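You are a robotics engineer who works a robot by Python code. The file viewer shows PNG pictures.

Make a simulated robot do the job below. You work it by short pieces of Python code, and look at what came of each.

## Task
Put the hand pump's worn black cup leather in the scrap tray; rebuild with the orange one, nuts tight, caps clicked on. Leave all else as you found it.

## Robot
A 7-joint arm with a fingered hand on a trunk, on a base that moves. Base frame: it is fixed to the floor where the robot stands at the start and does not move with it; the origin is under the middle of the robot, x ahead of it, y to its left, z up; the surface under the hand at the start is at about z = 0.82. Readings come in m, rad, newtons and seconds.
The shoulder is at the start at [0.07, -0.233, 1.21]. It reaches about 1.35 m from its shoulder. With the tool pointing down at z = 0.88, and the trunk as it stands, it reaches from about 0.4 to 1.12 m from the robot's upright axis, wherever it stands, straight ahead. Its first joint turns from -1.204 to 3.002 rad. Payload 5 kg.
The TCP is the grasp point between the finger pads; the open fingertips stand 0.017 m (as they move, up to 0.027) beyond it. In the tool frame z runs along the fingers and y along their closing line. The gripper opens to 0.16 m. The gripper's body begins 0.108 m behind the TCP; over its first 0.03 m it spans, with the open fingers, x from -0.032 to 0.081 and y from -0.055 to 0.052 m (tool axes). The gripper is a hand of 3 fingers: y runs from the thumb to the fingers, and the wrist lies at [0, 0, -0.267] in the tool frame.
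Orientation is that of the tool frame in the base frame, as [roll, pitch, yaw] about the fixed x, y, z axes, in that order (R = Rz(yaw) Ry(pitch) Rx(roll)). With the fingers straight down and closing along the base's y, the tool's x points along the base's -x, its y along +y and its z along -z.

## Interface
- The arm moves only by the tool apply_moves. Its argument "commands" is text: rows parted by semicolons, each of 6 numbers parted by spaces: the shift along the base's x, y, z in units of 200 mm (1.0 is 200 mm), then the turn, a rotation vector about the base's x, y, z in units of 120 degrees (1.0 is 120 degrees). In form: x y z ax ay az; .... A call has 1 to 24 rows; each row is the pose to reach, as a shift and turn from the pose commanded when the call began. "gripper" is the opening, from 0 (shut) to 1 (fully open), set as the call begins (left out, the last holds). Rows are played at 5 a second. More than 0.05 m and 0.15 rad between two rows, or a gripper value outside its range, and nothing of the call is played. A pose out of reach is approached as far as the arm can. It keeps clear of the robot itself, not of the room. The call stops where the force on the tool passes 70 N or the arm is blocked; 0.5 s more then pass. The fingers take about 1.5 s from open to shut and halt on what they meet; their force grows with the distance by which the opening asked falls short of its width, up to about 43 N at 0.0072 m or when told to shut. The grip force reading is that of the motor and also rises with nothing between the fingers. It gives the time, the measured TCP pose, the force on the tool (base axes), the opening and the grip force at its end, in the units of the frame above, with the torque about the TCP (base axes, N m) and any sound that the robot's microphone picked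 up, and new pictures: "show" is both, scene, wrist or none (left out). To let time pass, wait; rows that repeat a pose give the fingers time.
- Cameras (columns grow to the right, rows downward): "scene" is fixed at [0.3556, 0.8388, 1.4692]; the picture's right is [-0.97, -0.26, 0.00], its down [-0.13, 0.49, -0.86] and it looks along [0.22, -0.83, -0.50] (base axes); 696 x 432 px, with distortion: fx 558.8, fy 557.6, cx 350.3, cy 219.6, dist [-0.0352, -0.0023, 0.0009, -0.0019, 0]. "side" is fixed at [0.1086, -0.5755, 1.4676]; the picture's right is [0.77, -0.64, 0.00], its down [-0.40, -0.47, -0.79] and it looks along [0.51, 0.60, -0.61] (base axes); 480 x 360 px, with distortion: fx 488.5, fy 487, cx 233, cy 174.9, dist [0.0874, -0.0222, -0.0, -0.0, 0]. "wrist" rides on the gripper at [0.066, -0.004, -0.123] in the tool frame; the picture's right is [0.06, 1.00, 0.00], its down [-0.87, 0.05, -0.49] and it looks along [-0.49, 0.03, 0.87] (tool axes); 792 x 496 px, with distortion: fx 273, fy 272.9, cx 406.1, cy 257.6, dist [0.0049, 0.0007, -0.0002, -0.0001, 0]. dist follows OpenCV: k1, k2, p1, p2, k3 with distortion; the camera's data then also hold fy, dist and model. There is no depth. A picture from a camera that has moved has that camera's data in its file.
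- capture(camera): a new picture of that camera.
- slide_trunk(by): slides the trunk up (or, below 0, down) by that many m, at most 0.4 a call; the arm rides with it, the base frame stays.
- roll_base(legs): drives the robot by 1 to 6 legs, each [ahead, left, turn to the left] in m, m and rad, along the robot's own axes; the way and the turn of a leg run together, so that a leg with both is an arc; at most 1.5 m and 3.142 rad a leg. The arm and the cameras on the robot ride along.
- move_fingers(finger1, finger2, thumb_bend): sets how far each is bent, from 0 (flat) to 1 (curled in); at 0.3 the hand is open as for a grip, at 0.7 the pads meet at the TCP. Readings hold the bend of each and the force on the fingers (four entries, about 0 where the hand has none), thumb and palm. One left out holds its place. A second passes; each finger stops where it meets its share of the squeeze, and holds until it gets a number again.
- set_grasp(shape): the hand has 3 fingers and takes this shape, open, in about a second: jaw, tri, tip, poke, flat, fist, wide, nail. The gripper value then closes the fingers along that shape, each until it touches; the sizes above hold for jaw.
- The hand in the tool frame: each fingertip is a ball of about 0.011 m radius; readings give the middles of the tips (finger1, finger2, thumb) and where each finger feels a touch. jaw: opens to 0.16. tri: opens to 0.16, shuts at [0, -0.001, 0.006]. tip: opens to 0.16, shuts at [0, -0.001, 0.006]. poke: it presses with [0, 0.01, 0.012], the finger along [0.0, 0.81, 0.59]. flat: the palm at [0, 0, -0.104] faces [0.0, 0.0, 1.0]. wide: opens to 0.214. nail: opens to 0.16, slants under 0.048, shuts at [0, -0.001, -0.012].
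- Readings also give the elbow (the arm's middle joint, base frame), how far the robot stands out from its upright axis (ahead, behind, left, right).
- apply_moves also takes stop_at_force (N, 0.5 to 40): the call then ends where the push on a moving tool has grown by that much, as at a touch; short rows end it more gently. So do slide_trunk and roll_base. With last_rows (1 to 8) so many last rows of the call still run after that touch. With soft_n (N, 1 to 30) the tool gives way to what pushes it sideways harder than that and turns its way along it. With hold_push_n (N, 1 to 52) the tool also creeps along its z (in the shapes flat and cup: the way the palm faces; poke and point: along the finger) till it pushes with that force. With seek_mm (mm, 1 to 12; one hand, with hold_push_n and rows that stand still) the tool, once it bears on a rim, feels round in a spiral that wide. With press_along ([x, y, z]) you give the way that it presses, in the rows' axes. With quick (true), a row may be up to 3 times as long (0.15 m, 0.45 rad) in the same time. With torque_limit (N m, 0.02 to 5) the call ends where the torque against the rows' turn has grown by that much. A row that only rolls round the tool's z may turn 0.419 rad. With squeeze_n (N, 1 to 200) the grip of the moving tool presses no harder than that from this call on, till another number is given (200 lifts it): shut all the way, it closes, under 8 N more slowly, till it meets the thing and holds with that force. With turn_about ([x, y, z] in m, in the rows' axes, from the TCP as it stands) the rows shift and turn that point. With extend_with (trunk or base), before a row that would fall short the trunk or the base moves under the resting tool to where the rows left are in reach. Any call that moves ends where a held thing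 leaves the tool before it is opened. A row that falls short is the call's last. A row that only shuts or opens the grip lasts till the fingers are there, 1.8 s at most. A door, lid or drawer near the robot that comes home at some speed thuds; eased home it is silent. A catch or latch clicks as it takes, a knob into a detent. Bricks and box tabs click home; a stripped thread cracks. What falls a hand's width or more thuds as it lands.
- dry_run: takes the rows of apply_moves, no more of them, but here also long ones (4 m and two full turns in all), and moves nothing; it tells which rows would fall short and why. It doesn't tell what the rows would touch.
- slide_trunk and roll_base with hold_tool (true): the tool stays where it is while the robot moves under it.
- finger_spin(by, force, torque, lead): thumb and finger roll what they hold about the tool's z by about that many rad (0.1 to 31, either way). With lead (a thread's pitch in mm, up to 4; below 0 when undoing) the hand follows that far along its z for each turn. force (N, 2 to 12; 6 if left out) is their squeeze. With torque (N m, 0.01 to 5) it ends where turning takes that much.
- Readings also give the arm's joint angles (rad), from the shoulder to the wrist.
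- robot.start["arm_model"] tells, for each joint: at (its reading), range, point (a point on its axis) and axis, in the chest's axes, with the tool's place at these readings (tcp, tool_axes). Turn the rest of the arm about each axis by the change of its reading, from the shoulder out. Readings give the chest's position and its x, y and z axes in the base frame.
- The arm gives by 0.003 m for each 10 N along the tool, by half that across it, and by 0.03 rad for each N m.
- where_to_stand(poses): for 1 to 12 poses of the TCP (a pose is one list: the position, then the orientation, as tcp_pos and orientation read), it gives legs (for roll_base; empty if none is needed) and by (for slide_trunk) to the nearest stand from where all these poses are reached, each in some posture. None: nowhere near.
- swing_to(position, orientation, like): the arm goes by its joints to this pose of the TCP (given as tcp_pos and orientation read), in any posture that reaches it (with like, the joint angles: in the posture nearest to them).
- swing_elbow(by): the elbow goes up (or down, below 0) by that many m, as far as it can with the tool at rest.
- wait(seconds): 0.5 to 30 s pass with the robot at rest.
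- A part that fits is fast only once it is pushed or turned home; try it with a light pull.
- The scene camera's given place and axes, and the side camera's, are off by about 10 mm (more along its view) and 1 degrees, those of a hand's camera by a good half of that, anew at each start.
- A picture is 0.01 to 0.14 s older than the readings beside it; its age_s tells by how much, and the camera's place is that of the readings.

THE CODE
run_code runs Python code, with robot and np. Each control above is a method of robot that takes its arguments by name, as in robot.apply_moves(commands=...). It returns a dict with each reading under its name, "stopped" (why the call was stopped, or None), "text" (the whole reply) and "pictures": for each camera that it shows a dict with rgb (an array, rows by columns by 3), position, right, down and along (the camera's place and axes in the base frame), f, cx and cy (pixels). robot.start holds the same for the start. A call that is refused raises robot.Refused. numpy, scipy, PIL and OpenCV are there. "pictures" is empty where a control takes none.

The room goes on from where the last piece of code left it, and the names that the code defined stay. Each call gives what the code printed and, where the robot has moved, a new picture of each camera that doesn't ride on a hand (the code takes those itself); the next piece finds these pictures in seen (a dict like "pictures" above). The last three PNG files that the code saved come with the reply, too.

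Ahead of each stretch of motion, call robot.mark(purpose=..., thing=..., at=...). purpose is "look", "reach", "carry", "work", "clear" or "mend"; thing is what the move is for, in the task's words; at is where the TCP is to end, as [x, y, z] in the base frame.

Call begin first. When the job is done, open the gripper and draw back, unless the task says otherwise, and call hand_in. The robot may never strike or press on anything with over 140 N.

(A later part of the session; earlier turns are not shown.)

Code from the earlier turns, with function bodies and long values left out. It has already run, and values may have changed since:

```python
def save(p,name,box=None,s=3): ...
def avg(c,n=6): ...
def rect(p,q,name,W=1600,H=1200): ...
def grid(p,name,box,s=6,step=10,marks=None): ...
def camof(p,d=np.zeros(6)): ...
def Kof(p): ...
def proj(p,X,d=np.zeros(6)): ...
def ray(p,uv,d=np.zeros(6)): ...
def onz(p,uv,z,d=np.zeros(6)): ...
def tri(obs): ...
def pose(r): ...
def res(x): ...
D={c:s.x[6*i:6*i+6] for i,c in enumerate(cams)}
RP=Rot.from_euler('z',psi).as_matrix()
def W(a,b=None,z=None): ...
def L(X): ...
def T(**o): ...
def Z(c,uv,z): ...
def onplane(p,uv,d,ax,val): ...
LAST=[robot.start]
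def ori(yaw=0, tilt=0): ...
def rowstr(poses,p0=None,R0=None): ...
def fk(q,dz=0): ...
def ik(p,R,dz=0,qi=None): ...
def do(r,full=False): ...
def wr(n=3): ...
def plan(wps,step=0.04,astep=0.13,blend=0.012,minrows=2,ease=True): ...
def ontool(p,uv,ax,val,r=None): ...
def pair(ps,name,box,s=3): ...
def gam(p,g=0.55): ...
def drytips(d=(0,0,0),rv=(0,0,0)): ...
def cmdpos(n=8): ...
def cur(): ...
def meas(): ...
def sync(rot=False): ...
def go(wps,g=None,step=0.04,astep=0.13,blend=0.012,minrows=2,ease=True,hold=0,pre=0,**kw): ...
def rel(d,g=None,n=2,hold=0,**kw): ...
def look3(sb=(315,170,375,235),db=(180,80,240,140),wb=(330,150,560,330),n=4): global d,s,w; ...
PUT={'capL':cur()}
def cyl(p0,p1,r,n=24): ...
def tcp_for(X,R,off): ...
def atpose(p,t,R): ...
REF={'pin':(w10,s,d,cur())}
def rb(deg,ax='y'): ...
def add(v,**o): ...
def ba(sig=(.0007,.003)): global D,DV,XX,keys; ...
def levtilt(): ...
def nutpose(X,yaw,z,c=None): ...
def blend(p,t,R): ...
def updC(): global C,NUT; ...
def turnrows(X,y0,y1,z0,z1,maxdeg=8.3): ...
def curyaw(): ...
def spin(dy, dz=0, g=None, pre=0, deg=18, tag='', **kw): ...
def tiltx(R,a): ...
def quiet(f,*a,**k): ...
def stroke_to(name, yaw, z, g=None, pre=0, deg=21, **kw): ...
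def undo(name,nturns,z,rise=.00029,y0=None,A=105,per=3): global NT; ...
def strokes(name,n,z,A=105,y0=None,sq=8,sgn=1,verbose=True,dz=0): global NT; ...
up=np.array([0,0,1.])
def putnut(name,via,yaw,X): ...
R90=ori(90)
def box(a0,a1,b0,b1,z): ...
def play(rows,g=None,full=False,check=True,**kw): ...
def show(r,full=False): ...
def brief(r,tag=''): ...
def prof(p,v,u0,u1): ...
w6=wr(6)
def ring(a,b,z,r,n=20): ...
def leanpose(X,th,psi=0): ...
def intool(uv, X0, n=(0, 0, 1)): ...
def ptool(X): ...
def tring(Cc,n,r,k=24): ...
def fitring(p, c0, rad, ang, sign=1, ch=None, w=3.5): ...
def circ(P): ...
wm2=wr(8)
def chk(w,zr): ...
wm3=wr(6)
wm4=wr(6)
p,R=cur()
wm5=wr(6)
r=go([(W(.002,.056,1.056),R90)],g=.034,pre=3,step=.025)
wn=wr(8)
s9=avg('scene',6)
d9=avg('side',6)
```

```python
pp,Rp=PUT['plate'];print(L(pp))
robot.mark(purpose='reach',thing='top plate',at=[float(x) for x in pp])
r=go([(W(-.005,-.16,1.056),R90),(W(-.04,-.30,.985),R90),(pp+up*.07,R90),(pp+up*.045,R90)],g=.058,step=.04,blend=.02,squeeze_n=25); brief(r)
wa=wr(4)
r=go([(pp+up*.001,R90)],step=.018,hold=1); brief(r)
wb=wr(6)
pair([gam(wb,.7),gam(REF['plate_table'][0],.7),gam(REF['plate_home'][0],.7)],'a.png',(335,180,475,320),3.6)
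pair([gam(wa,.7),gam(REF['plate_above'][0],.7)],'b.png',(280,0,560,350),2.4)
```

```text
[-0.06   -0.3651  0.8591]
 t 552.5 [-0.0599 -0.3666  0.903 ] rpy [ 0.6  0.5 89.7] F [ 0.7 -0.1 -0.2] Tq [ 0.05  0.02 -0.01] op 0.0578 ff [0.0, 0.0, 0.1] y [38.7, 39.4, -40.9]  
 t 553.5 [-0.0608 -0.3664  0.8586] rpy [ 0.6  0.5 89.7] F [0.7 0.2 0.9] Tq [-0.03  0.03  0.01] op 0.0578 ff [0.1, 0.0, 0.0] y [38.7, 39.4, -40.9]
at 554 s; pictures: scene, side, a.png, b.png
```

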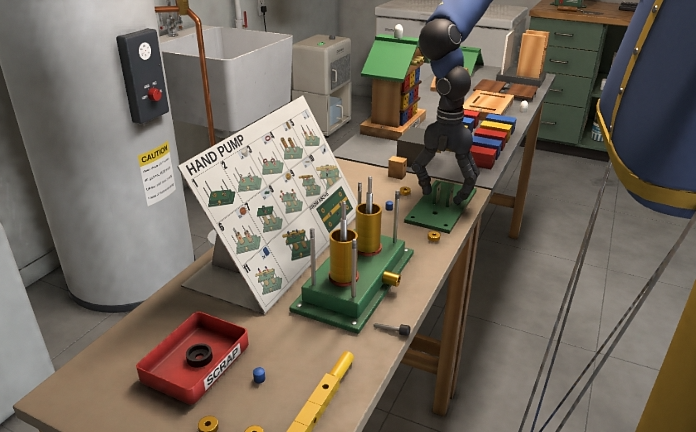

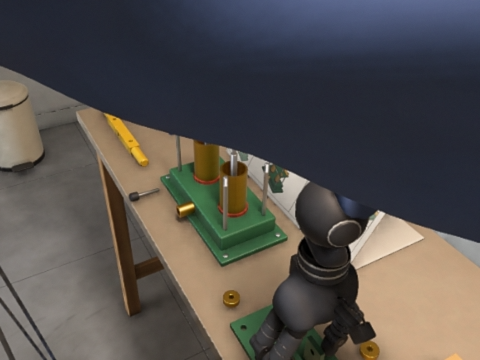

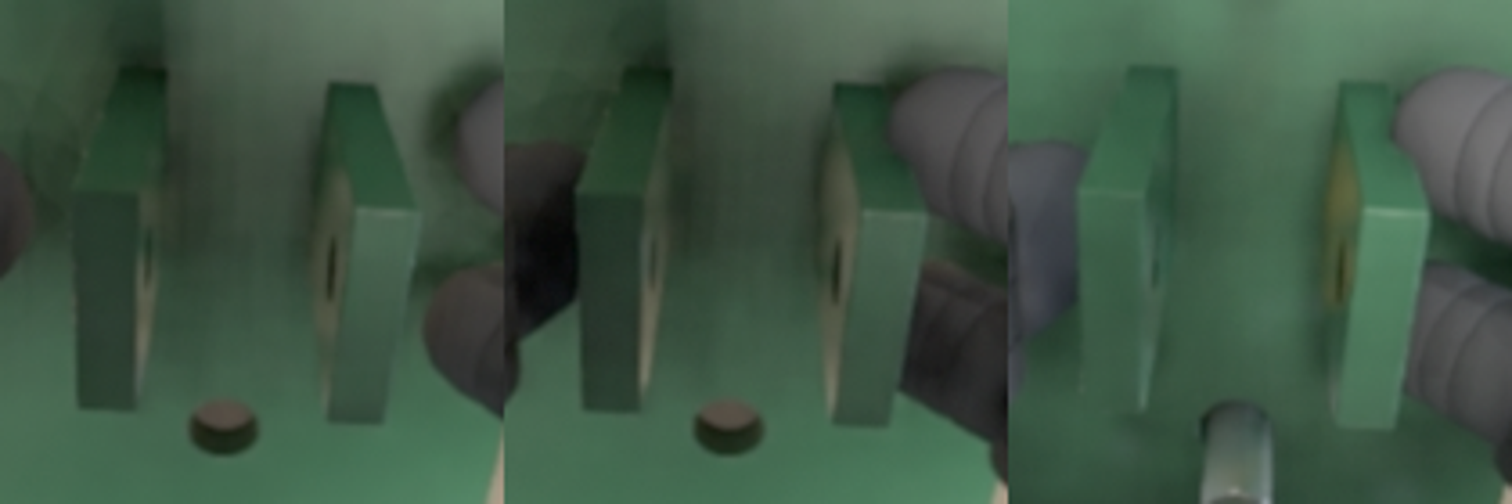

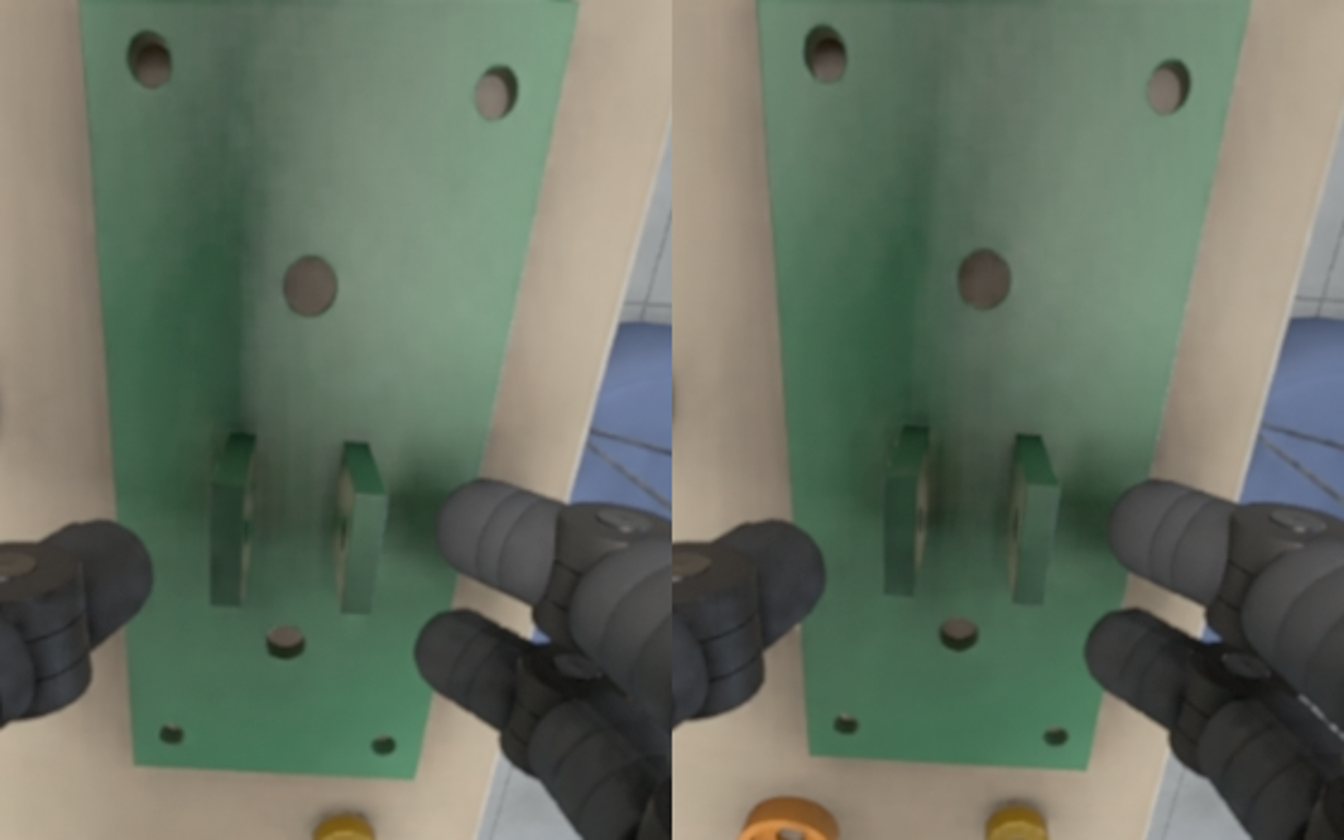

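```python
r=rel([0,0,0],g=.025,n=4,squeeze_n=25); brief(r)
robot.mark(purpose='carry',thing='top plate',at=[float(x) for x in W(.0015,.0006,.998)])
p,R=cur()
r=go([(p+up*.03,R90),(W(-.05,-.345,.95),R90),(W(-.015,-.275,1.045),R90),(W(-.002,-.21,1.078),R90),(W(.0015,-.02,1.08),R90),(W(.0015,.0006,1.078),R90),(W(.0015,.0006,1.073),R90)],step=.032,blend=.014,hold=2); brief(r)
wa=wr(6);sa=avg('scene',8);da=avg('side',8)
def blend2(a,b):
    o=dict(a);A=a['rgb'].astype(float).mean(2);B=b['rgb'].astype(float).mean(2);A*=B.mean()/A.mean()
    o['rgb']=np.clip(np.stack([A,B,B],2),0,255).astype(np.uint8);return o
ref=REF['plate_76']
save(gam(blend2(wa,ref[0]),.7),'a.png',(280,0,560,380),3)
save(gam(blend2(sa,ref[1]),.7),'b.png',(290,140,420,260),8)
save(gam(blend2(da,ref[2]),.7),'c.png',(155,70,295,200),7)
```

```text
mean force: [-0.83, 0.08, 0.05]
    touch: [[0.0151, 0.022, 0.0061], [-0.0153, 0.0213, 0.0065], [0.0002, -0.0192, 0.004]]
 t 555.9 [-0.0594 -0.3664  0.8591] rpy [ 0.6  0.4 89.7] F [-0.2 -0.1  0.1] Tq [0.01 0.05 0.04] op 0.0378 ff [11.4, 10.4, 21.7] y [29.4, 29.0, -27.9]  
    mean force: [0.19, -0.07, -7.2]
    touch: [[0.0149, 0.0207, 0.0066], [-0.0154, 0.0209, 0.0068], [-0.0002, -0.0209, 0.0044]]
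 t 560.6 [0.0026 0.0022 1.0728] rpy [ 0.5  0.5 89.7] F [ 0.3 -0.4 -7.8] Tq [ 0.    0.   -0.01] op 0.0378 ff [11.1, 11.5, 22.6] y [29.4, 28.5, -28.8]
at 561 s; pictures: scene, side, a.png, b.png, c.png
```

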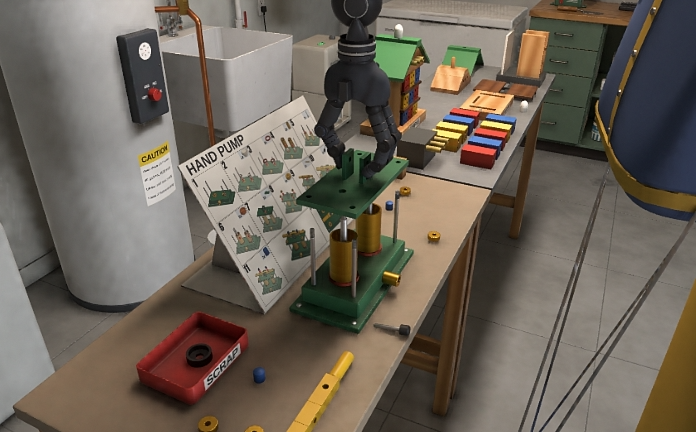

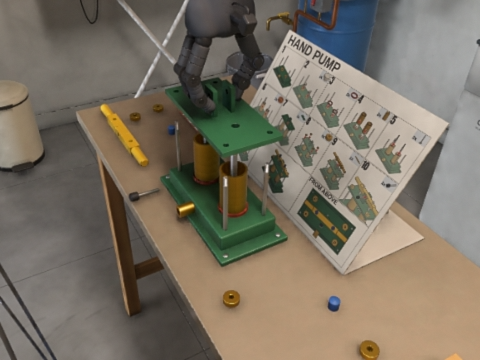

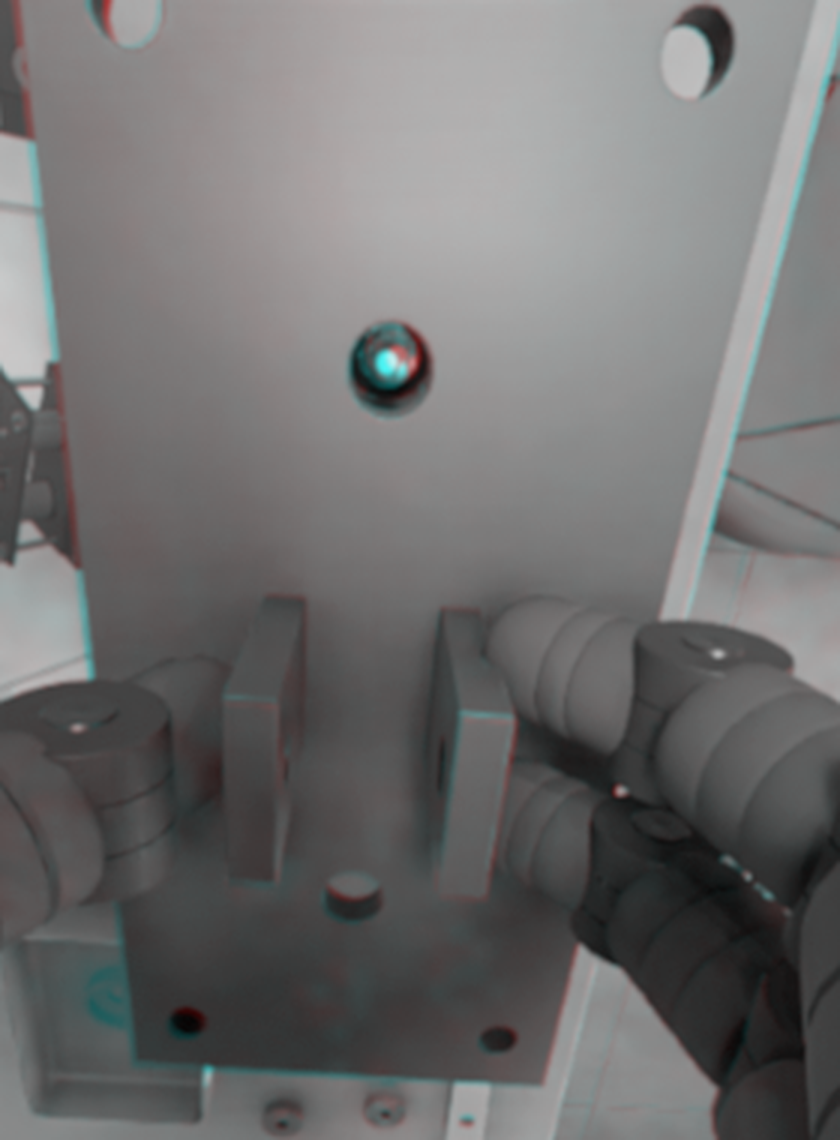

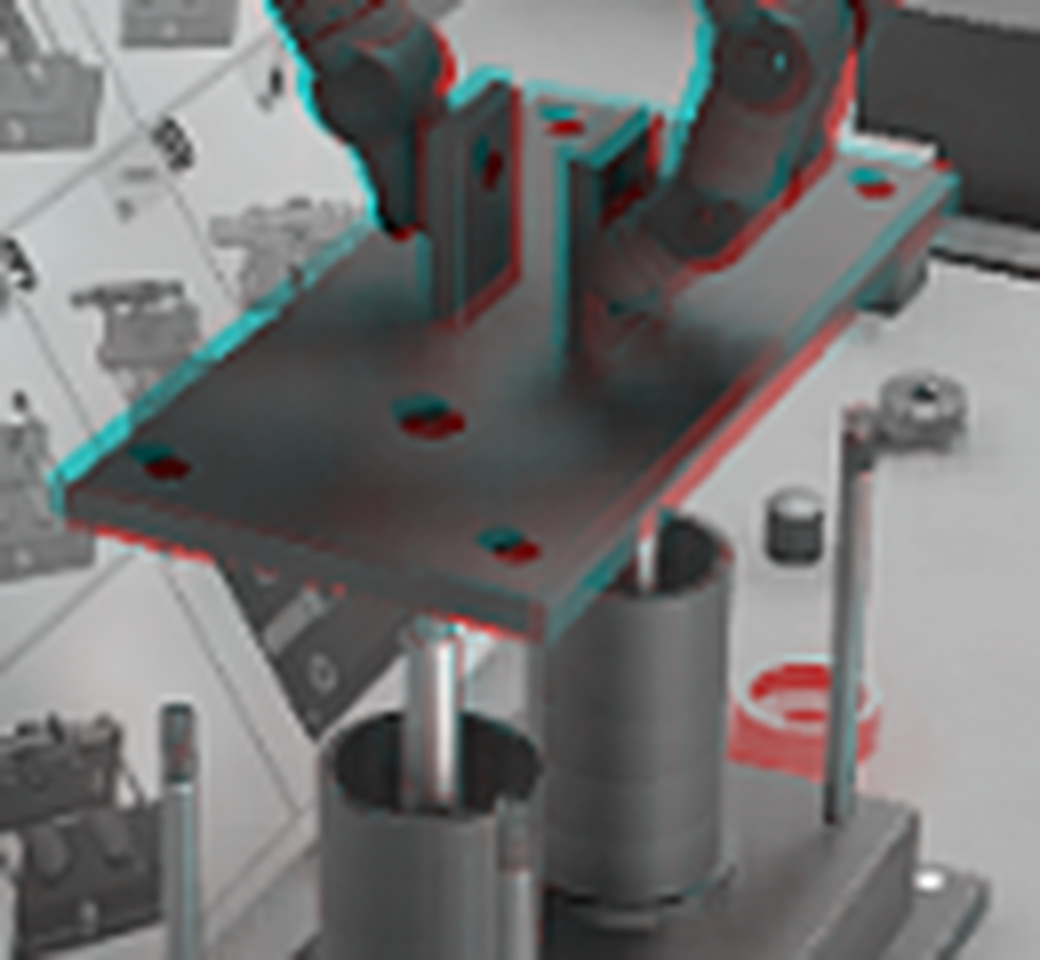

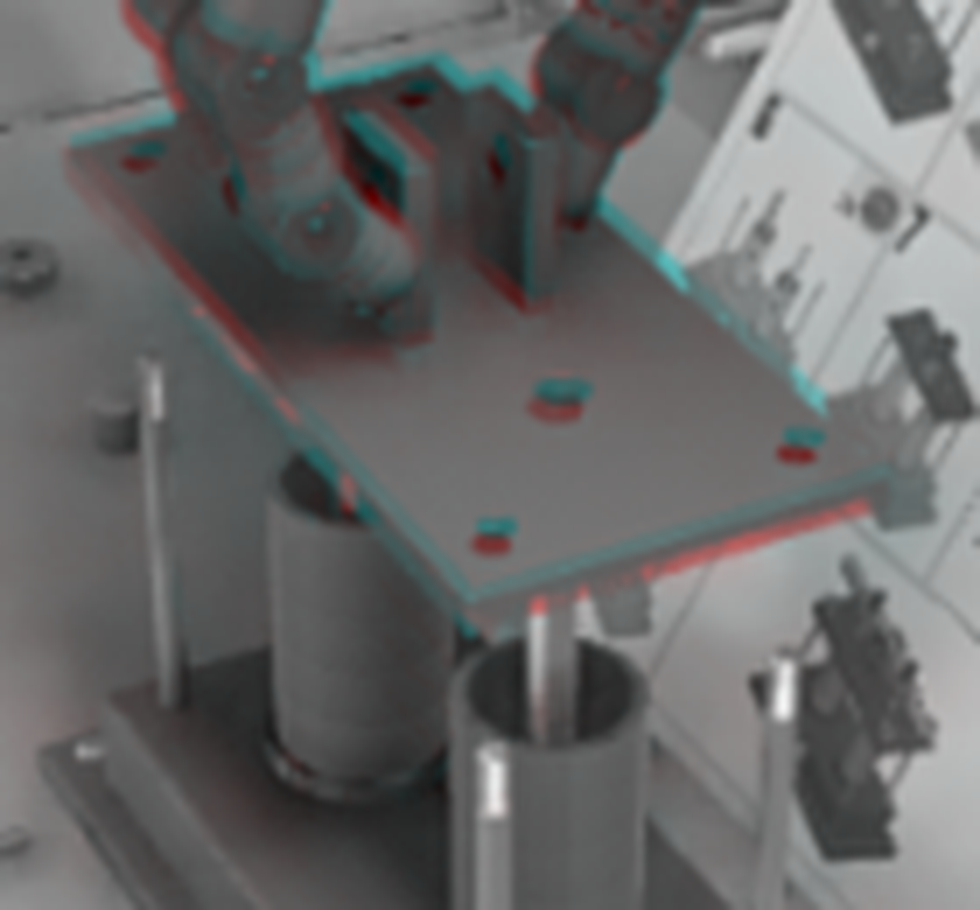

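```python
def blob(p,uv,ru,rv,sign=-1,it=4):
    g=p['rgb'].astype(float).mean(2);u,v=uv
    for _ in range(it):
        ui,vi=int(round(u)),int(round(v));U_,V_=np.meshgrid(np.arange(ui-8,ui+9),np.arange(vi-8,vi+9));G=g[V_,U_]
        q=np.hypot((U_-u)/ru,(V_-v)/rv);bg=np.median(G[(q>1)&(q<1.5)]);w=np.clip(sign*(G-bg),0,None)*(q<1.1)
        w=np.clip(w-.15*w.max(),0,None);u,v=(w*U_).sum()/w.sum(),(w*V_).sum()/w.sum()
    return np.array([u,v])
HO={'NL':(-.04,.0983),'FL':(.04,.0983),'NR':(-.04,-.0983),'FR':(.04,-.0983)}
def holes(s,d,z,off=(0,0)):
    out={}
    for k,(a,b) in HO.items():
        X=W(a+off[0],b+off[1],z);us=blob(s,proj(s,X,D['scene'])[0],4.5,3);ud=blob(d,proj(d,X,D['side'])[0],4.5,3)
        Y=tri([(s,us,D['scene']),(d,ud,D['side'])]);out[k]=L(Y)-np.array([a,b,0])
        print(k,out[k].round(4),'res',(proj(s,Y,D['scene'])[0]-us).round(2),(proj(d,Y,D['side'])[0]-ud).round(2))
    m=np.mean(list(out.values()),0);yaw=np.degrees(((out['NR'][0]+out['FR'][0])-(out['NL'][0]+out['FL'][0]))/2/.1966)
    print('mean',m.round(4),'yaw %.2f'%yaw,'dz left-right %.4f far-near %.4f'%((out['NL'][2]+out['FL'][2]-out['NR'][2]-out['FR'][2])/2,(out['FL'][2]+out['FR'][2]-out['NL'][2]-out['NR'][2])/2))
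    return m,yaw
print('ref30');holes(REF['plate_30'][1],REF['plate_30'][2],.997)
print('ref76');holes(REF['plate_76'][1],REF['plate_76'][2],1.043)
print('now');holes(sa,da,1.045,(.002,.001))
```

```text
ref30
NL [0.0001 0.001  0.9974] res [-0.15 -0.13] [-0.12  0.12]
FL [-0.0002 -0.0002  0.9972] res [-0.22 -0.22] [-0.18  0.2 ]
NR [-0.0015  0.0011  0.9967] res [-0.07 -0.06] [-0.08  0.07]
FR [-0.0013  0.0003  0.9965] res [-0.09 -0.09] [-0.11  0.11]
mean [-0.0007  0.0006  0.9969] yaw -0.39 dz left-right 0.0007 far-near -0.0002
ref76
NL [0.0001 0.0004 1.0426] res [-0.3  -0.28] [-0.26  0.26]
FL [0.0002 0.0001 1.0426] res [-0.2  -0.22] [-0.17  0.2 ]
NR [-0.0018  0.0009  1.0421] res [-0.15 -0.13] [-0.17  0.17]
FR [-0.0016  0.0001  1.0421] res [-0.06 -0.07] [-0.07  0.08]
mean [-0.0008  0.0004  1.0424] yaw -0.54 dz left-right 0.0005 far-near -0.0000
now
NL [0.0038 0.0015 1.0454] res [-0.37 -0.35] [-0.31  0.32]
FL [0.0036 0.0008 1.0456] res [-0.12 -0.13] [-0.1   0.12]
NR [0.0005 0.0018 1.0455] res [-0.06 -0.06] [-0.07  0.07]
FR [0.0006 0.0006 1.0459] res [-0.09 -0.1 ] [-0.1   0.12]
mean [0.0021 0.0012 1.0456] yaw -0.91 dz left-right -0.0002 far-near 0.0003
at 561 s; pictures: none, as the robot has not moved
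```

```python
p,R=cur();Rn=ori(90.5)
pn=p+RP@np.array([-.0026,-.0005,0])
r=go([(pn-up*.006,Rn),(pn-up*.041,Rn)],step=.006,blend=0,stop_at_force=3,hold=1); brief(r)
wa=wr(6);sa=avg('scene',8);da=avg('side',8)
m,yw=holes(sa,da,1.004)
pair([gam(wa,.7),gam(REF['plate_30'][0],.7)],'a.png',(280,0,560,380),2.5)
```

```text
touch: [[0.0147, 0.0211, 0.0058], [-0.0142, 0.0213, 0.0054], [-0.0001, -0.02, 0.0037]]
 t 562.9 [-0.0012  0.0005  1.0325] rpy [ 0.5  0.4 90.3] F [-0.9 -0.2 -7.5] Tq [-0.02  0.03  0.02] op 0.0378 ff [11.2, 11.5, 22.8] y [29.4, 28.5, -28.8]  
NL [-0.0003 -0.0004  1.0036] res [-0.23 -0.2 ] [-0.19  0.18]
FL [-0.0007 -0.0007  1.0039] res [-0.11 -0.12] [-0.1   0.11]
NR [-0.0018 -0.0002  1.0034] res [-0.11 -0.1 ] [-0.13  0.12]
FR [-0.0015 -0.0005  1.0034] res [-0.05 -0.05] [-0.06  0.06]
mean [-0.0011 -0.0004  1.0036] yaw -0.34 dz left-right 0.0003 far-near 0.0001
at 563 s; pictures: scene, side, a.png
```

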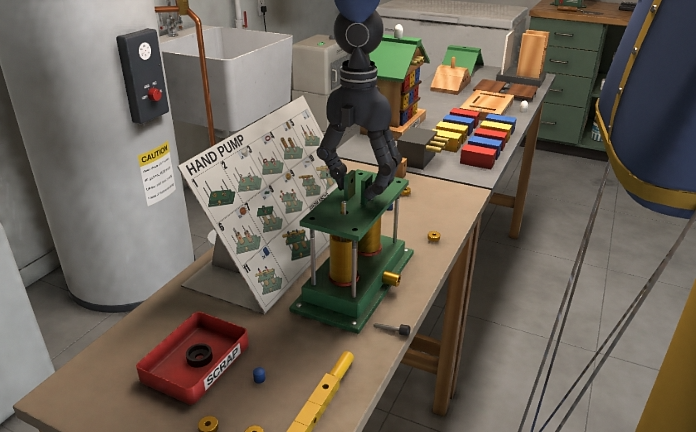

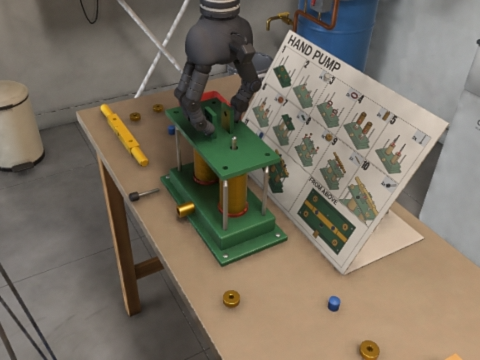

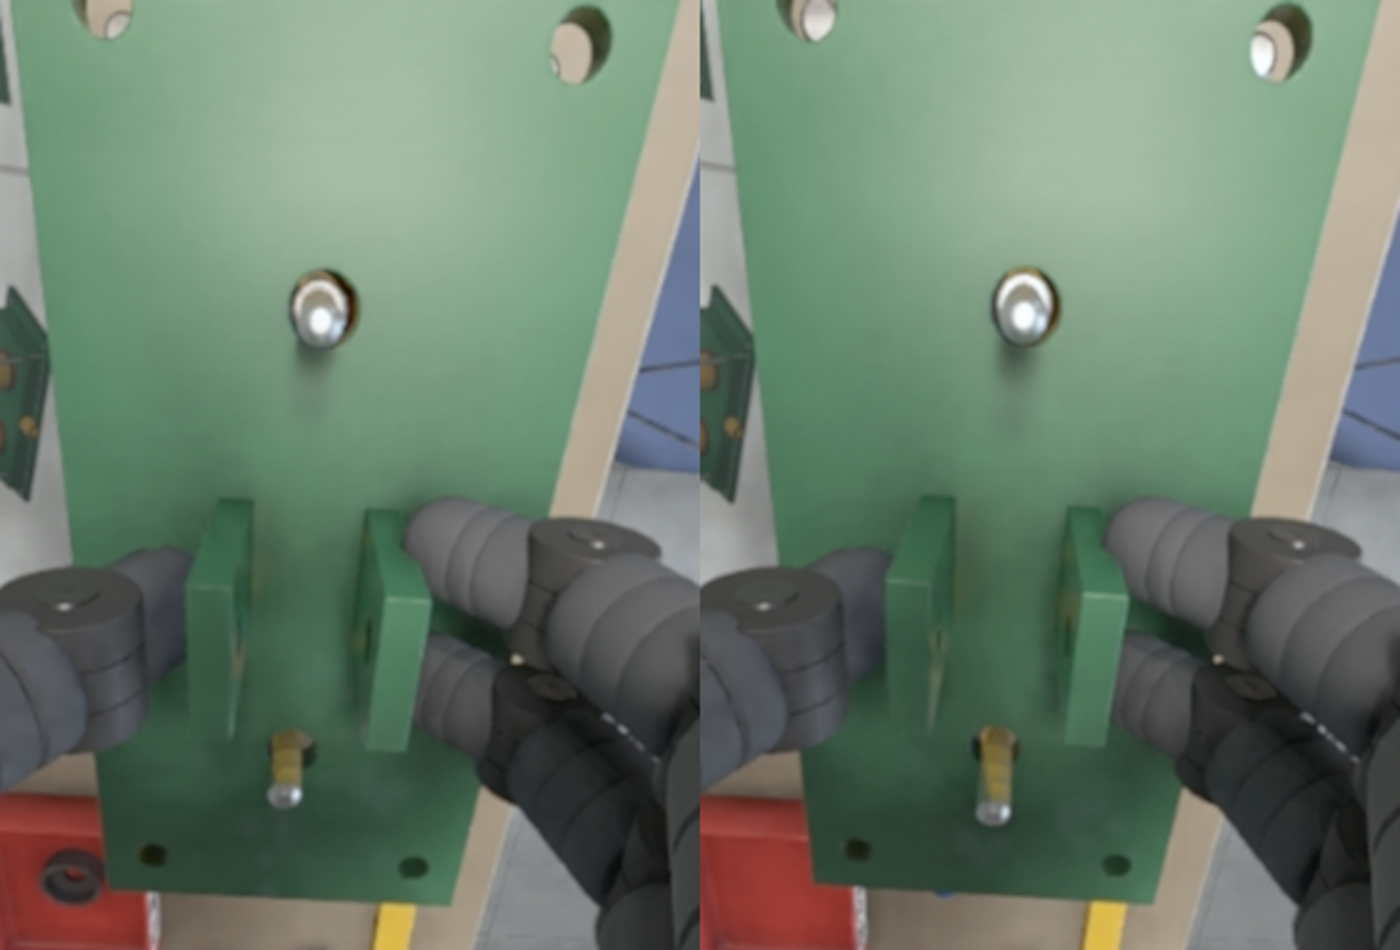

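```python
from scipy.ndimage import map_coordinates
def shaft_u(p,cam,a,b,z0,z1,rad):
    # centre of a vertical shaft, as a sideways offset (px) from the model, by its two edges
    zs=np.linspace(z0,z1,12);uv=proj(p,np.array([W(a,b,z) for z in zs]),D[cam]);c=np.array(p['position']);hw=rad*p['f']/((W(a,b,z0)-c)@np.array(p['along']))
    o=np.arange(-7,7.01,.05);im=p['rgb'].astype(float)
    pr=np.mean([[map_coordinates(im[:,:,k],[np.full_like(o,v),u+o],order=3) for k in range(3)] for u,v in uv],0)
    ch=pr/pr.mean(0);g=np.linalg.norm(np.gradient(ch,axis=1),axis=0)
    l=np.abs(o+hw)<1.6;r_=np.abs(o-hw)<1.6
    ul=(o[l]*g[l]**3).sum()/(g[l]**3).sum();ur=(o[r_]*g[r_]**3).sum()/(g[r_]**3).sum()
    return (ul+ur)/2,ur-ul,2*hw
def shaft(s,d,a,b,z0,z1,rad):
    A=[];y=[]
    for p,cam in ((s,'scene'),(d,'side')):
        du,w,w0=shaft_u(p,cam,a,b,z0,z1,rad);zm=(z0+z1)/2
        f=lambda da,db,dz=0: proj(p,W(a+da,b+db,zm+dz),D[cam])[0]
        J=np.array([f(1e-3,0)-f(0,0),f(0,1e-3)-f(0,0),f(0,0,1e-3)-f(0,0)])
        k=J[2,0]/J[2,1];A.append(J[:2,0]-k*J[:2,1]);y.append(du);print('   ',cam,round(du,2),round(w,1),round(w0,1),end='')
    x=np.linalg.solve(np.array(A),y);print('  -> mm',x.round(2));return x
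so,do_=REF['open2'][1],REF['open2'][2]
for k,(a,b) in HO.items(): print(k,end='');shaft(so,do_,a,b,.962,.980,.004)
for b in (.055,-.055): print('rod',b,end='');shaft(so,do_,0,b,.968,.987,.0058)
for b in (.055,-.055): print('rod old',b,end='');shaft(REF['open'][1],REF['open'][2],0,b,.968,.987,.0058)
pair([gam(wa,.6),gam(REF['plate_30'][0],.6),gam(REF['plate_12'][0],.6)],'a.png',(380,280,415,335),14)
pair([gam(REF['plate_home'][0],.7),gam(REF['plate_12'][0],.7)],'b.png',(300,0,540,60),3.2)
```

```text
NL    scene 0.51 5.9 4.9    side -0.4 4.5 4.2  -> mm [-0.87 -0.14]
FL    scene 0.41 4.3 4.7    side -0.01 5.6 4.1  -> mm [-0.39 -0.73]
NR    scene 0.53 3.3 4.2    side -0.44 5.6 4.9  -> mm [-0.99 -0.28]
FR    scene 0.41 3.7 4.1    side 0.33 4.8 4.7  -> mm [-0.28 -1.39]
rod 0.055    scene -0.1 6.1 6.7    side 0.65 7.3 6.2  -> mm [ 0.79 -1.2 ]
rod -0.055    scene 0.37 5.2 6.2    side -0.67 7.4 6.8  -> mm [-1.    0.57]
rod old 0.055    scene 0.47 5.6 6.7    side -0.29 7.4 6.2  -> mm [-0.76 -0.3 ]
rod old -0.055    scene 0.34 5.3 6.2    side -0.69 7.4 6.8  -> mm [-0.99  0.68]
at 563 s; pictures: a.png, b.png
```

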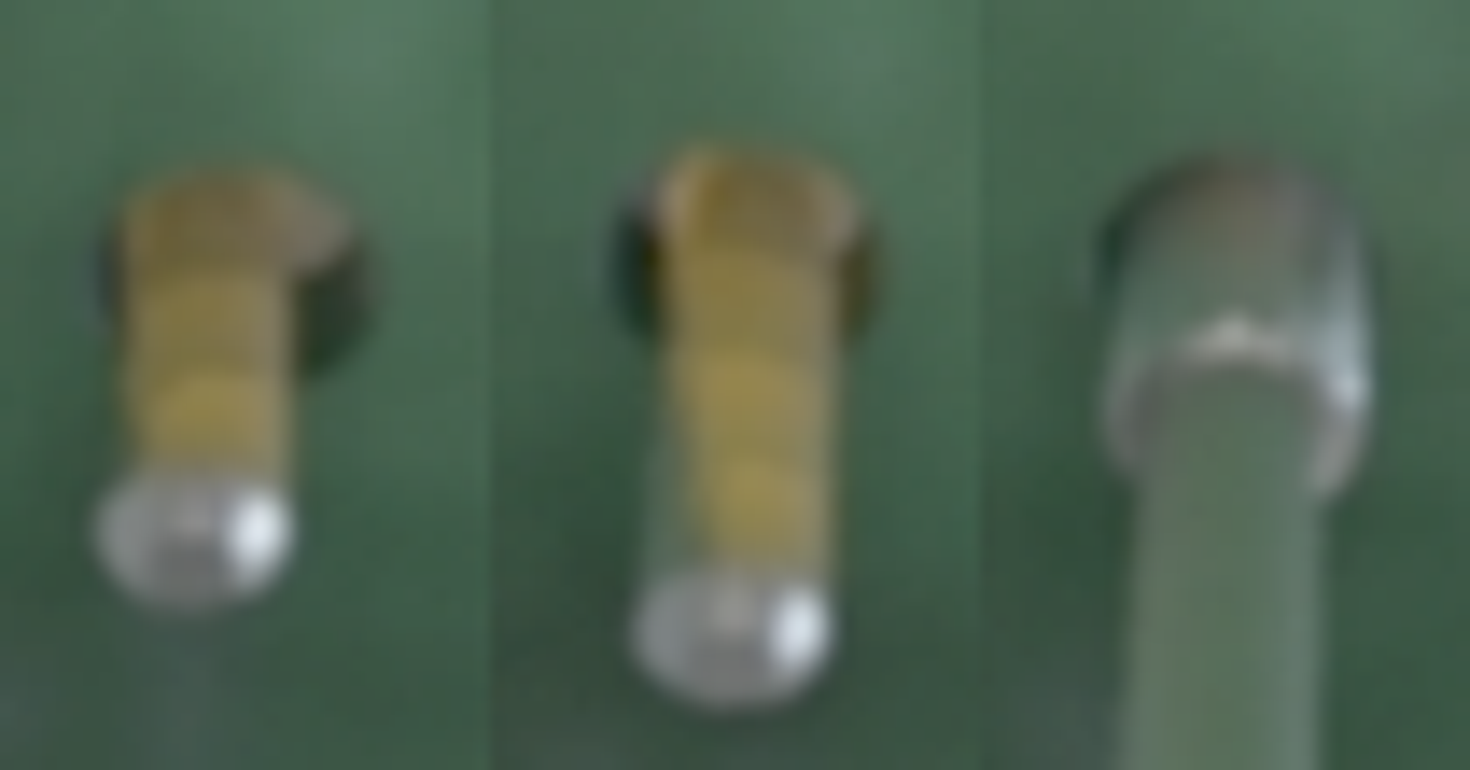

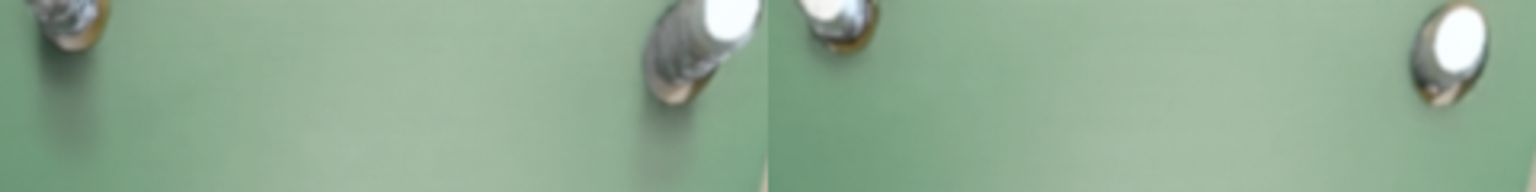

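```python
p,R=cur()
r=go([(p+RP@np.array([.0011,0,-.002]),R),(p+RP@np.array([.0011,0,-.0095]),R)],step=.0022,blend=0,ease=False,stop_at_force=3); brief(r)
wa=wr(6);sa=avg('scene',8);da=avg('side',8)
m,yw=holes(sa,da,.9945)
pair([gam(wa,.7),gam(REF['plate_30'][0],.7)],'a.png',(280,0,560,380),2.5)
```

```text
touch: [[0.0151, 0.0209, 0.0059], [-0.0144, 0.0208, 0.0062], [0.0006, -0.0196, 0.0037]]
 t 564.3 [-0.0011  0.0001  1.0222] rpy [ 0.5  0.4 90.3] F [ 0.9  0.6 -7.5] Tq [ 0.   -0.02 -0.02] op 0.0378 ff [11.0, 11.5, 22.7] y [29.4, 28.5, -28.8]  
NL [-0.     -0.0005  0.9939] res [-0.29 -0.25] [-0.24  0.23]
FL [-0.0002 -0.0008  0.9943] res [-0.17 -0.17] [-0.14  0.15]
NR [-0.0015 -0.0003  0.994 ] res [-0.1  -0.09] [-0.12  0.11]
FR [-0.0017 -0.0008  0.9941] res [0.02 0.02] [ 0.02 -0.02]
mean [-0.0008 -0.0006  0.9941] yaw -0.42 dz left-right 0.0000 far-near 0.0002
at 564 s; pictures: scene, side, a.png
```

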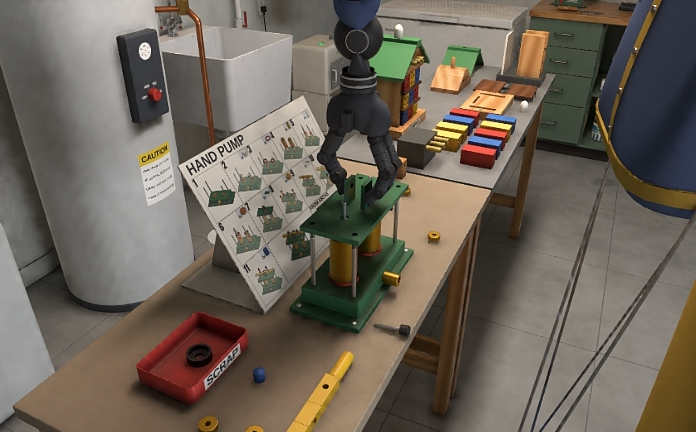

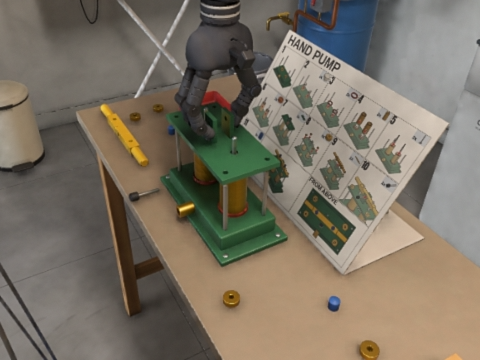

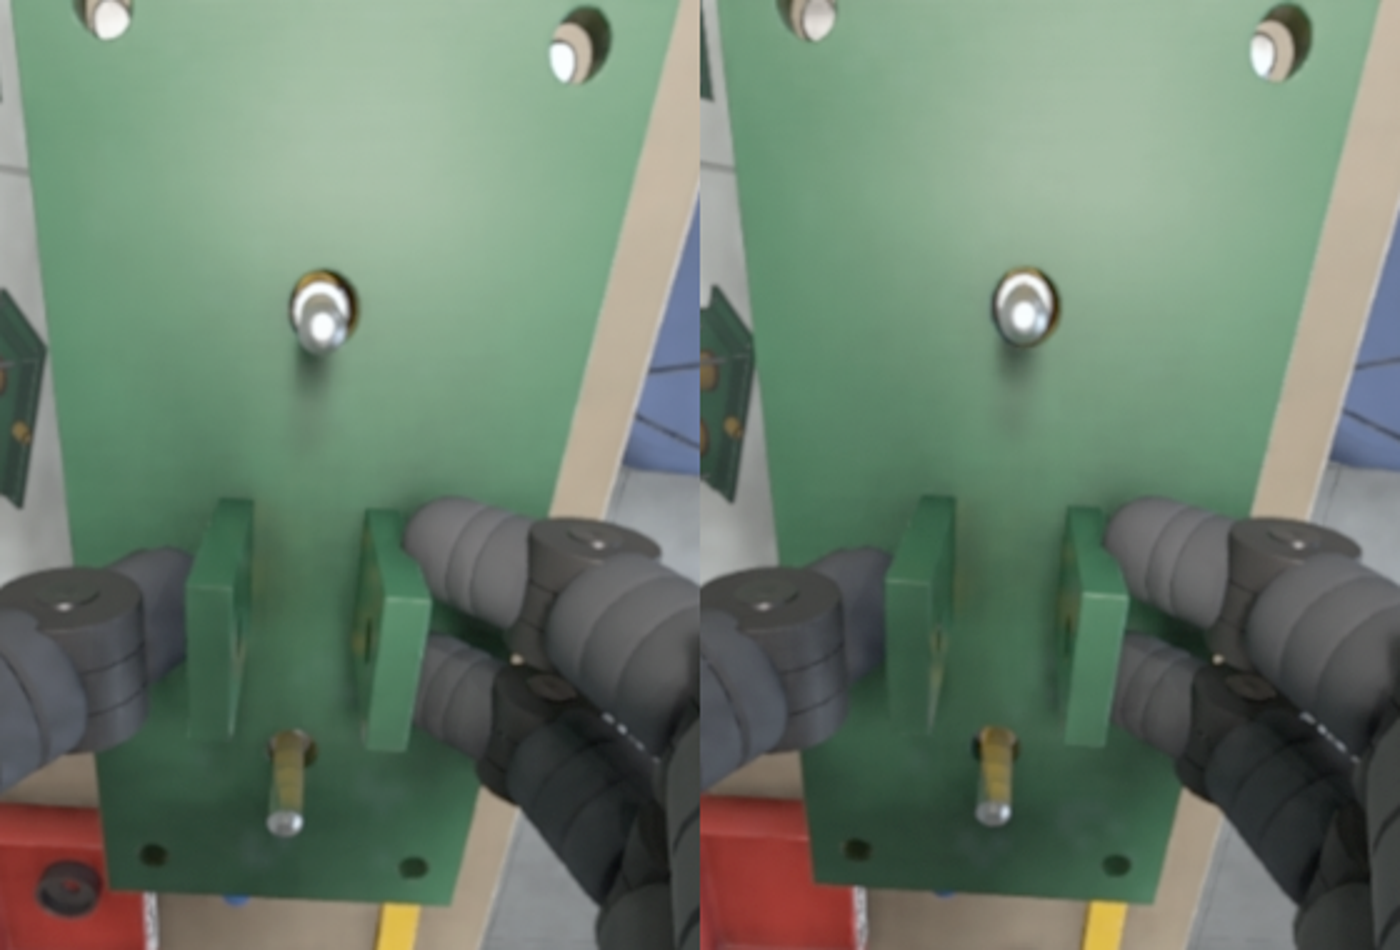

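```python
p,R=cur();Rn=ori(90.7)
r=go([(p+RP@np.array([0,.0003,-.002]),Rn),(p+RP@np.array([0,.0003,-.012]),Rn)],step=.0025,blend=0,ease=False,stop_at_force=3.5); brief(r)
if not r['stopped']:
    p,R=cur()
    r=go([(p-up*.019,Rn)],step=.004,ease=False,stop_at_force=5); brief(r)
wa=wr(6);sa=avg('scene',8);da=avg('side',8)
save(gam(blend2(sa,REF['plate_home'][1]),.7),'b.png',(290,170,420,300),8)
pair([gam(wa,.7),gam(REF['plate_home'][0],.7)],'a.png',(280,0,560,380),2.5)
```

```text
touch: [[0.0152, 0.0203, 0.006], [-0.0152, 0.0209, 0.0056], [0.0004, -0.0206, 0.0039]]
 t 565.6 [-0.0001 -0.0004  1.0094] rpy [ 0.5  0.4 90.3] F [ 0.1  0.5 -7.7] Tq [-0.01 -0.   -0.02] op 0.0378 ff [11.2, 11.4, 22.7] y [29.4, 28.5, -28.8]  
    touch: [[0.0144, 0.0219, 0.0056], [-0.0153, 0.0205, 0.005], [0.0002, -0.0203, 0.0042]]
    stopped in row 5: the force on the tool changed by as much as was asked; the commanded pose now lies on the row's line, as far along as the tool got
    cmd [0.0001 0.0005 0.9954]
 t 567.3 [ 0.0005 -0.0009  0.9954] rpy [ 0.5  0.4 90.3] F [ 0.2 -0.9 -5. ] Tq [-0.   -0.03 -0.01] op 0.0378 ff [11.3, 12.0, 23.3] y [29.4, 28.5, -28.8] stopped in row 5: the force on the tool changed by as much as was asked; the commanded pose now lies on the row's line, as far along as the tool got
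at 567 s; pictures: scene, side, b.png, a.png
```

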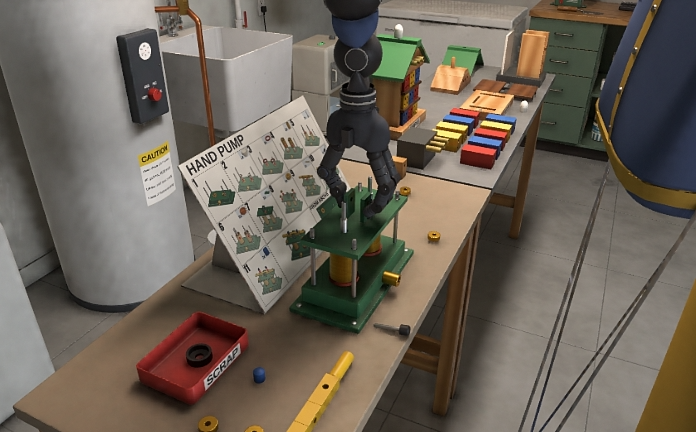

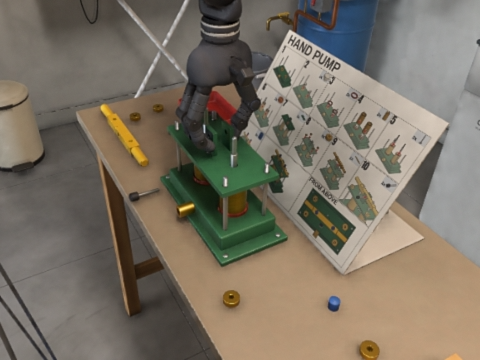

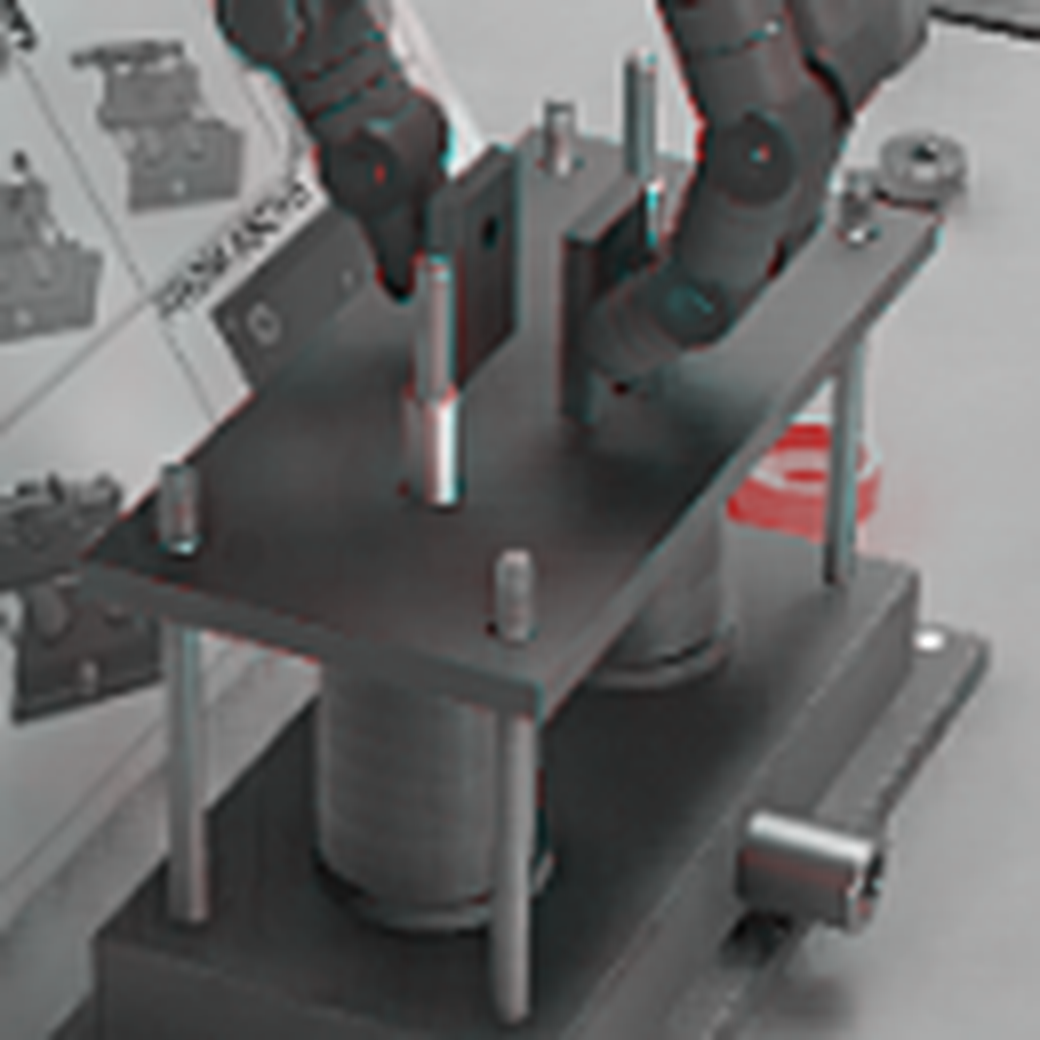

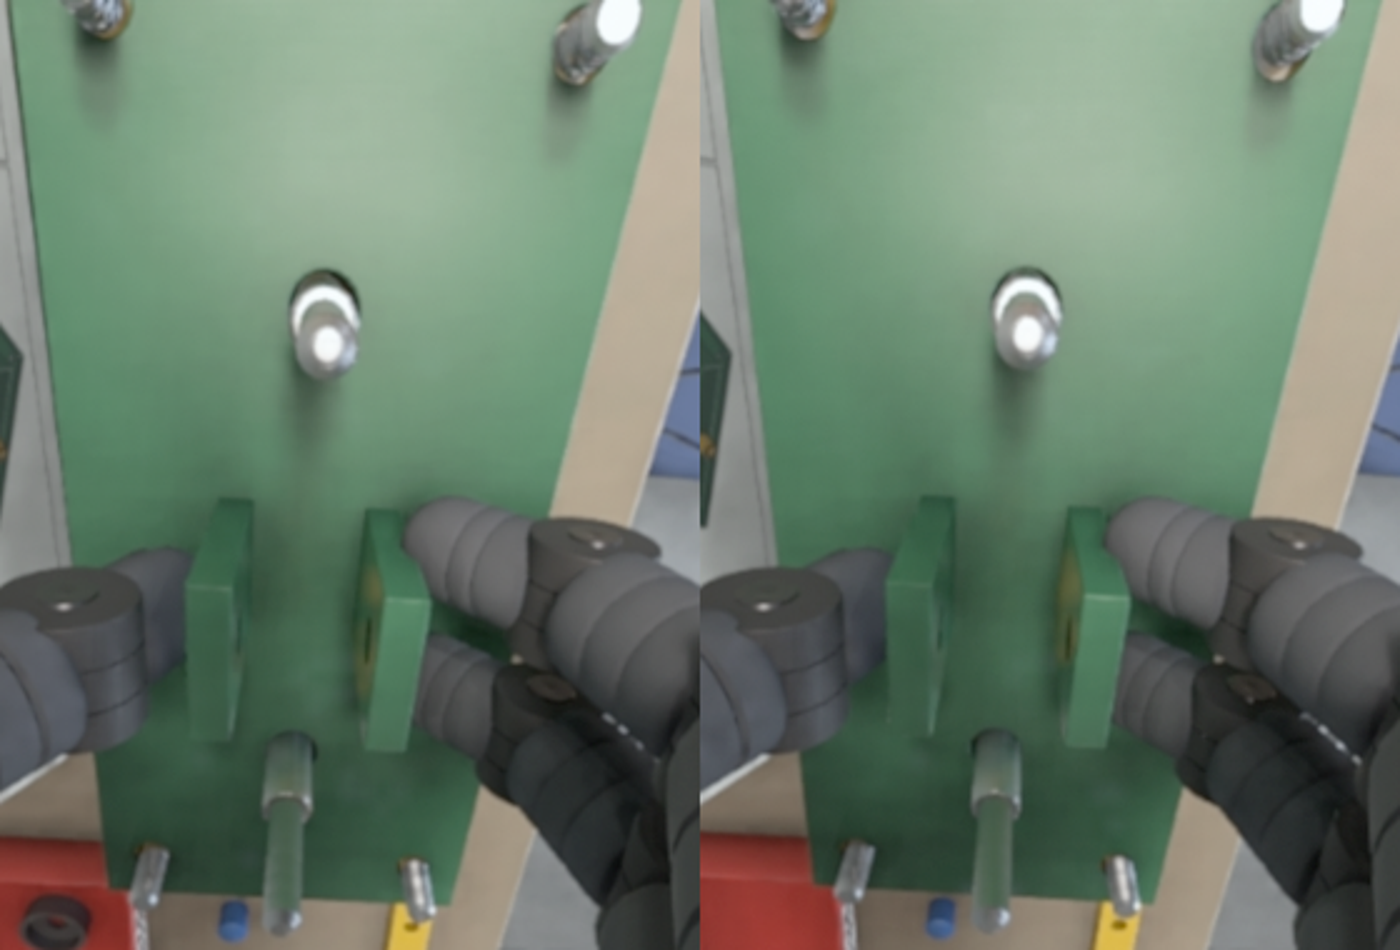

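```python
r=rel([0,0,-.0015],n=2); brief(r)
p,R=cur()
robot.mark(purpose='clear',thing='top plate',at=[float(x) for x in W(0,0,1.056)])
r=go([(W(0,0,1.056),R90)],g=.058,pre=2,step=.028,ease=False); brief(r)
REF['plate_back']=(wr(4),avg('scene',6),avg('side',6),LAST[0],cur())
# nut places on the table, from the pictures taken on letting go
def nut_from(pic,uv): return onz(pic,uv,.8318,D['wrist'])
NTAB={'NR':nut_from(REF['NR'][0],[407.5,221]),'FR':nut_from(REF['FR'][0],[407,222]),'FL':nut_from(REF['FL'][0],[407.8,220.5])}
print({k:L(v) for k,v in NTAB.items()})
NTAB['NR']=W(-.0895,-.2085,.8318)
pe,Re=nutpose(NTAB['NR'],100,.8196)
robot.mark(purpose='reach',thing='near right nut',at=[float(x) for x in pe])
r=go([(W(-.03,-.10,1.052),R90),(W(-.075,-.19,1.0),ori(96)),(pe+up*.11,Re)],step=.04,blend=.015); brief(r)
r=do(robot.set_grasp(shape='nail')); brief(r)
r=go([(pe+up*.03,Re)],g=.031,step=.009,squeeze_n=6,hold=1); brief(r)
we=wr(6)
grid(gam(we,.7),'a.png',(320,160,500,330),5,step=10)
save(gam(blend2(REF['plate_back'][1],REF['plate_home'][1]),.7),'b.png',(290,170,420,300),7)
```

```text
touch: [[0.0149, 0.0212, 0.0051], [-0.0154, 0.021, 0.0048], [0.0, -0.0196, 0.0034]]
 t 567.8 [ 0.0008 -0.001   0.9953] rpy [ 0.5  0.4 90.3] F [-0.3 -0.5 -4. ] Tq [-0.04 -0.01  0.01] op 0.0378 ff [11.6, 12.0, 23.0] y [29.4, 28.5, -28.8]  
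 t 570.1 [ 0.0001 -0.0002  1.056 ] rpy [ 0.4  0.2 89.7] F [ 0.8  0.1 -0.9] Tq [-0.02 -0.02  0.03] op 0.0592 ff [0.0, 0.0, 0.0] y [40.3, 38.8, -40.9]  
{'NR': array([-0.0879, -0.2083,  0.8318]), 'FR': array([ 0.0454, -0.3845,  0.8318]), 'FL': array([0.0397, 0.4153, 0.8318])}
 t 572.5 [-0.0853 -0.2079  0.9293] rpy [ 0.6  0.3 99.9] F [-0.2 -0.1  0.1] Tq [-0.02 -0.01 -0.03] op 0.0592 ff [0.0, 0.1, 0.0] y [40.3, 38.8, -40.9]  
 t 573.4 [-0.0851 -0.2078  0.9294] rpy [ 0.6  0.3 99.9] F [-0.9 -0.9 -0.1] Tq [0.03 0.02 0.01] op 0.1594 ff [0.0, 0.0, 0.0] y [90.0, 89.6, -89.1]  
 t 576.2 [-0.0873 -0.2088  0.8487] rpy [ 0.6  0.3 99.9] F [ 0.  -0.7 -0.1] Tq [-0.01 -0.02  0.  ] op 0.0312 ff [0.1, 0.0, 0.1] y [25.9, 25.3, -27.8]
at 576 s; pictures: scene, side, a.png, b.png
```

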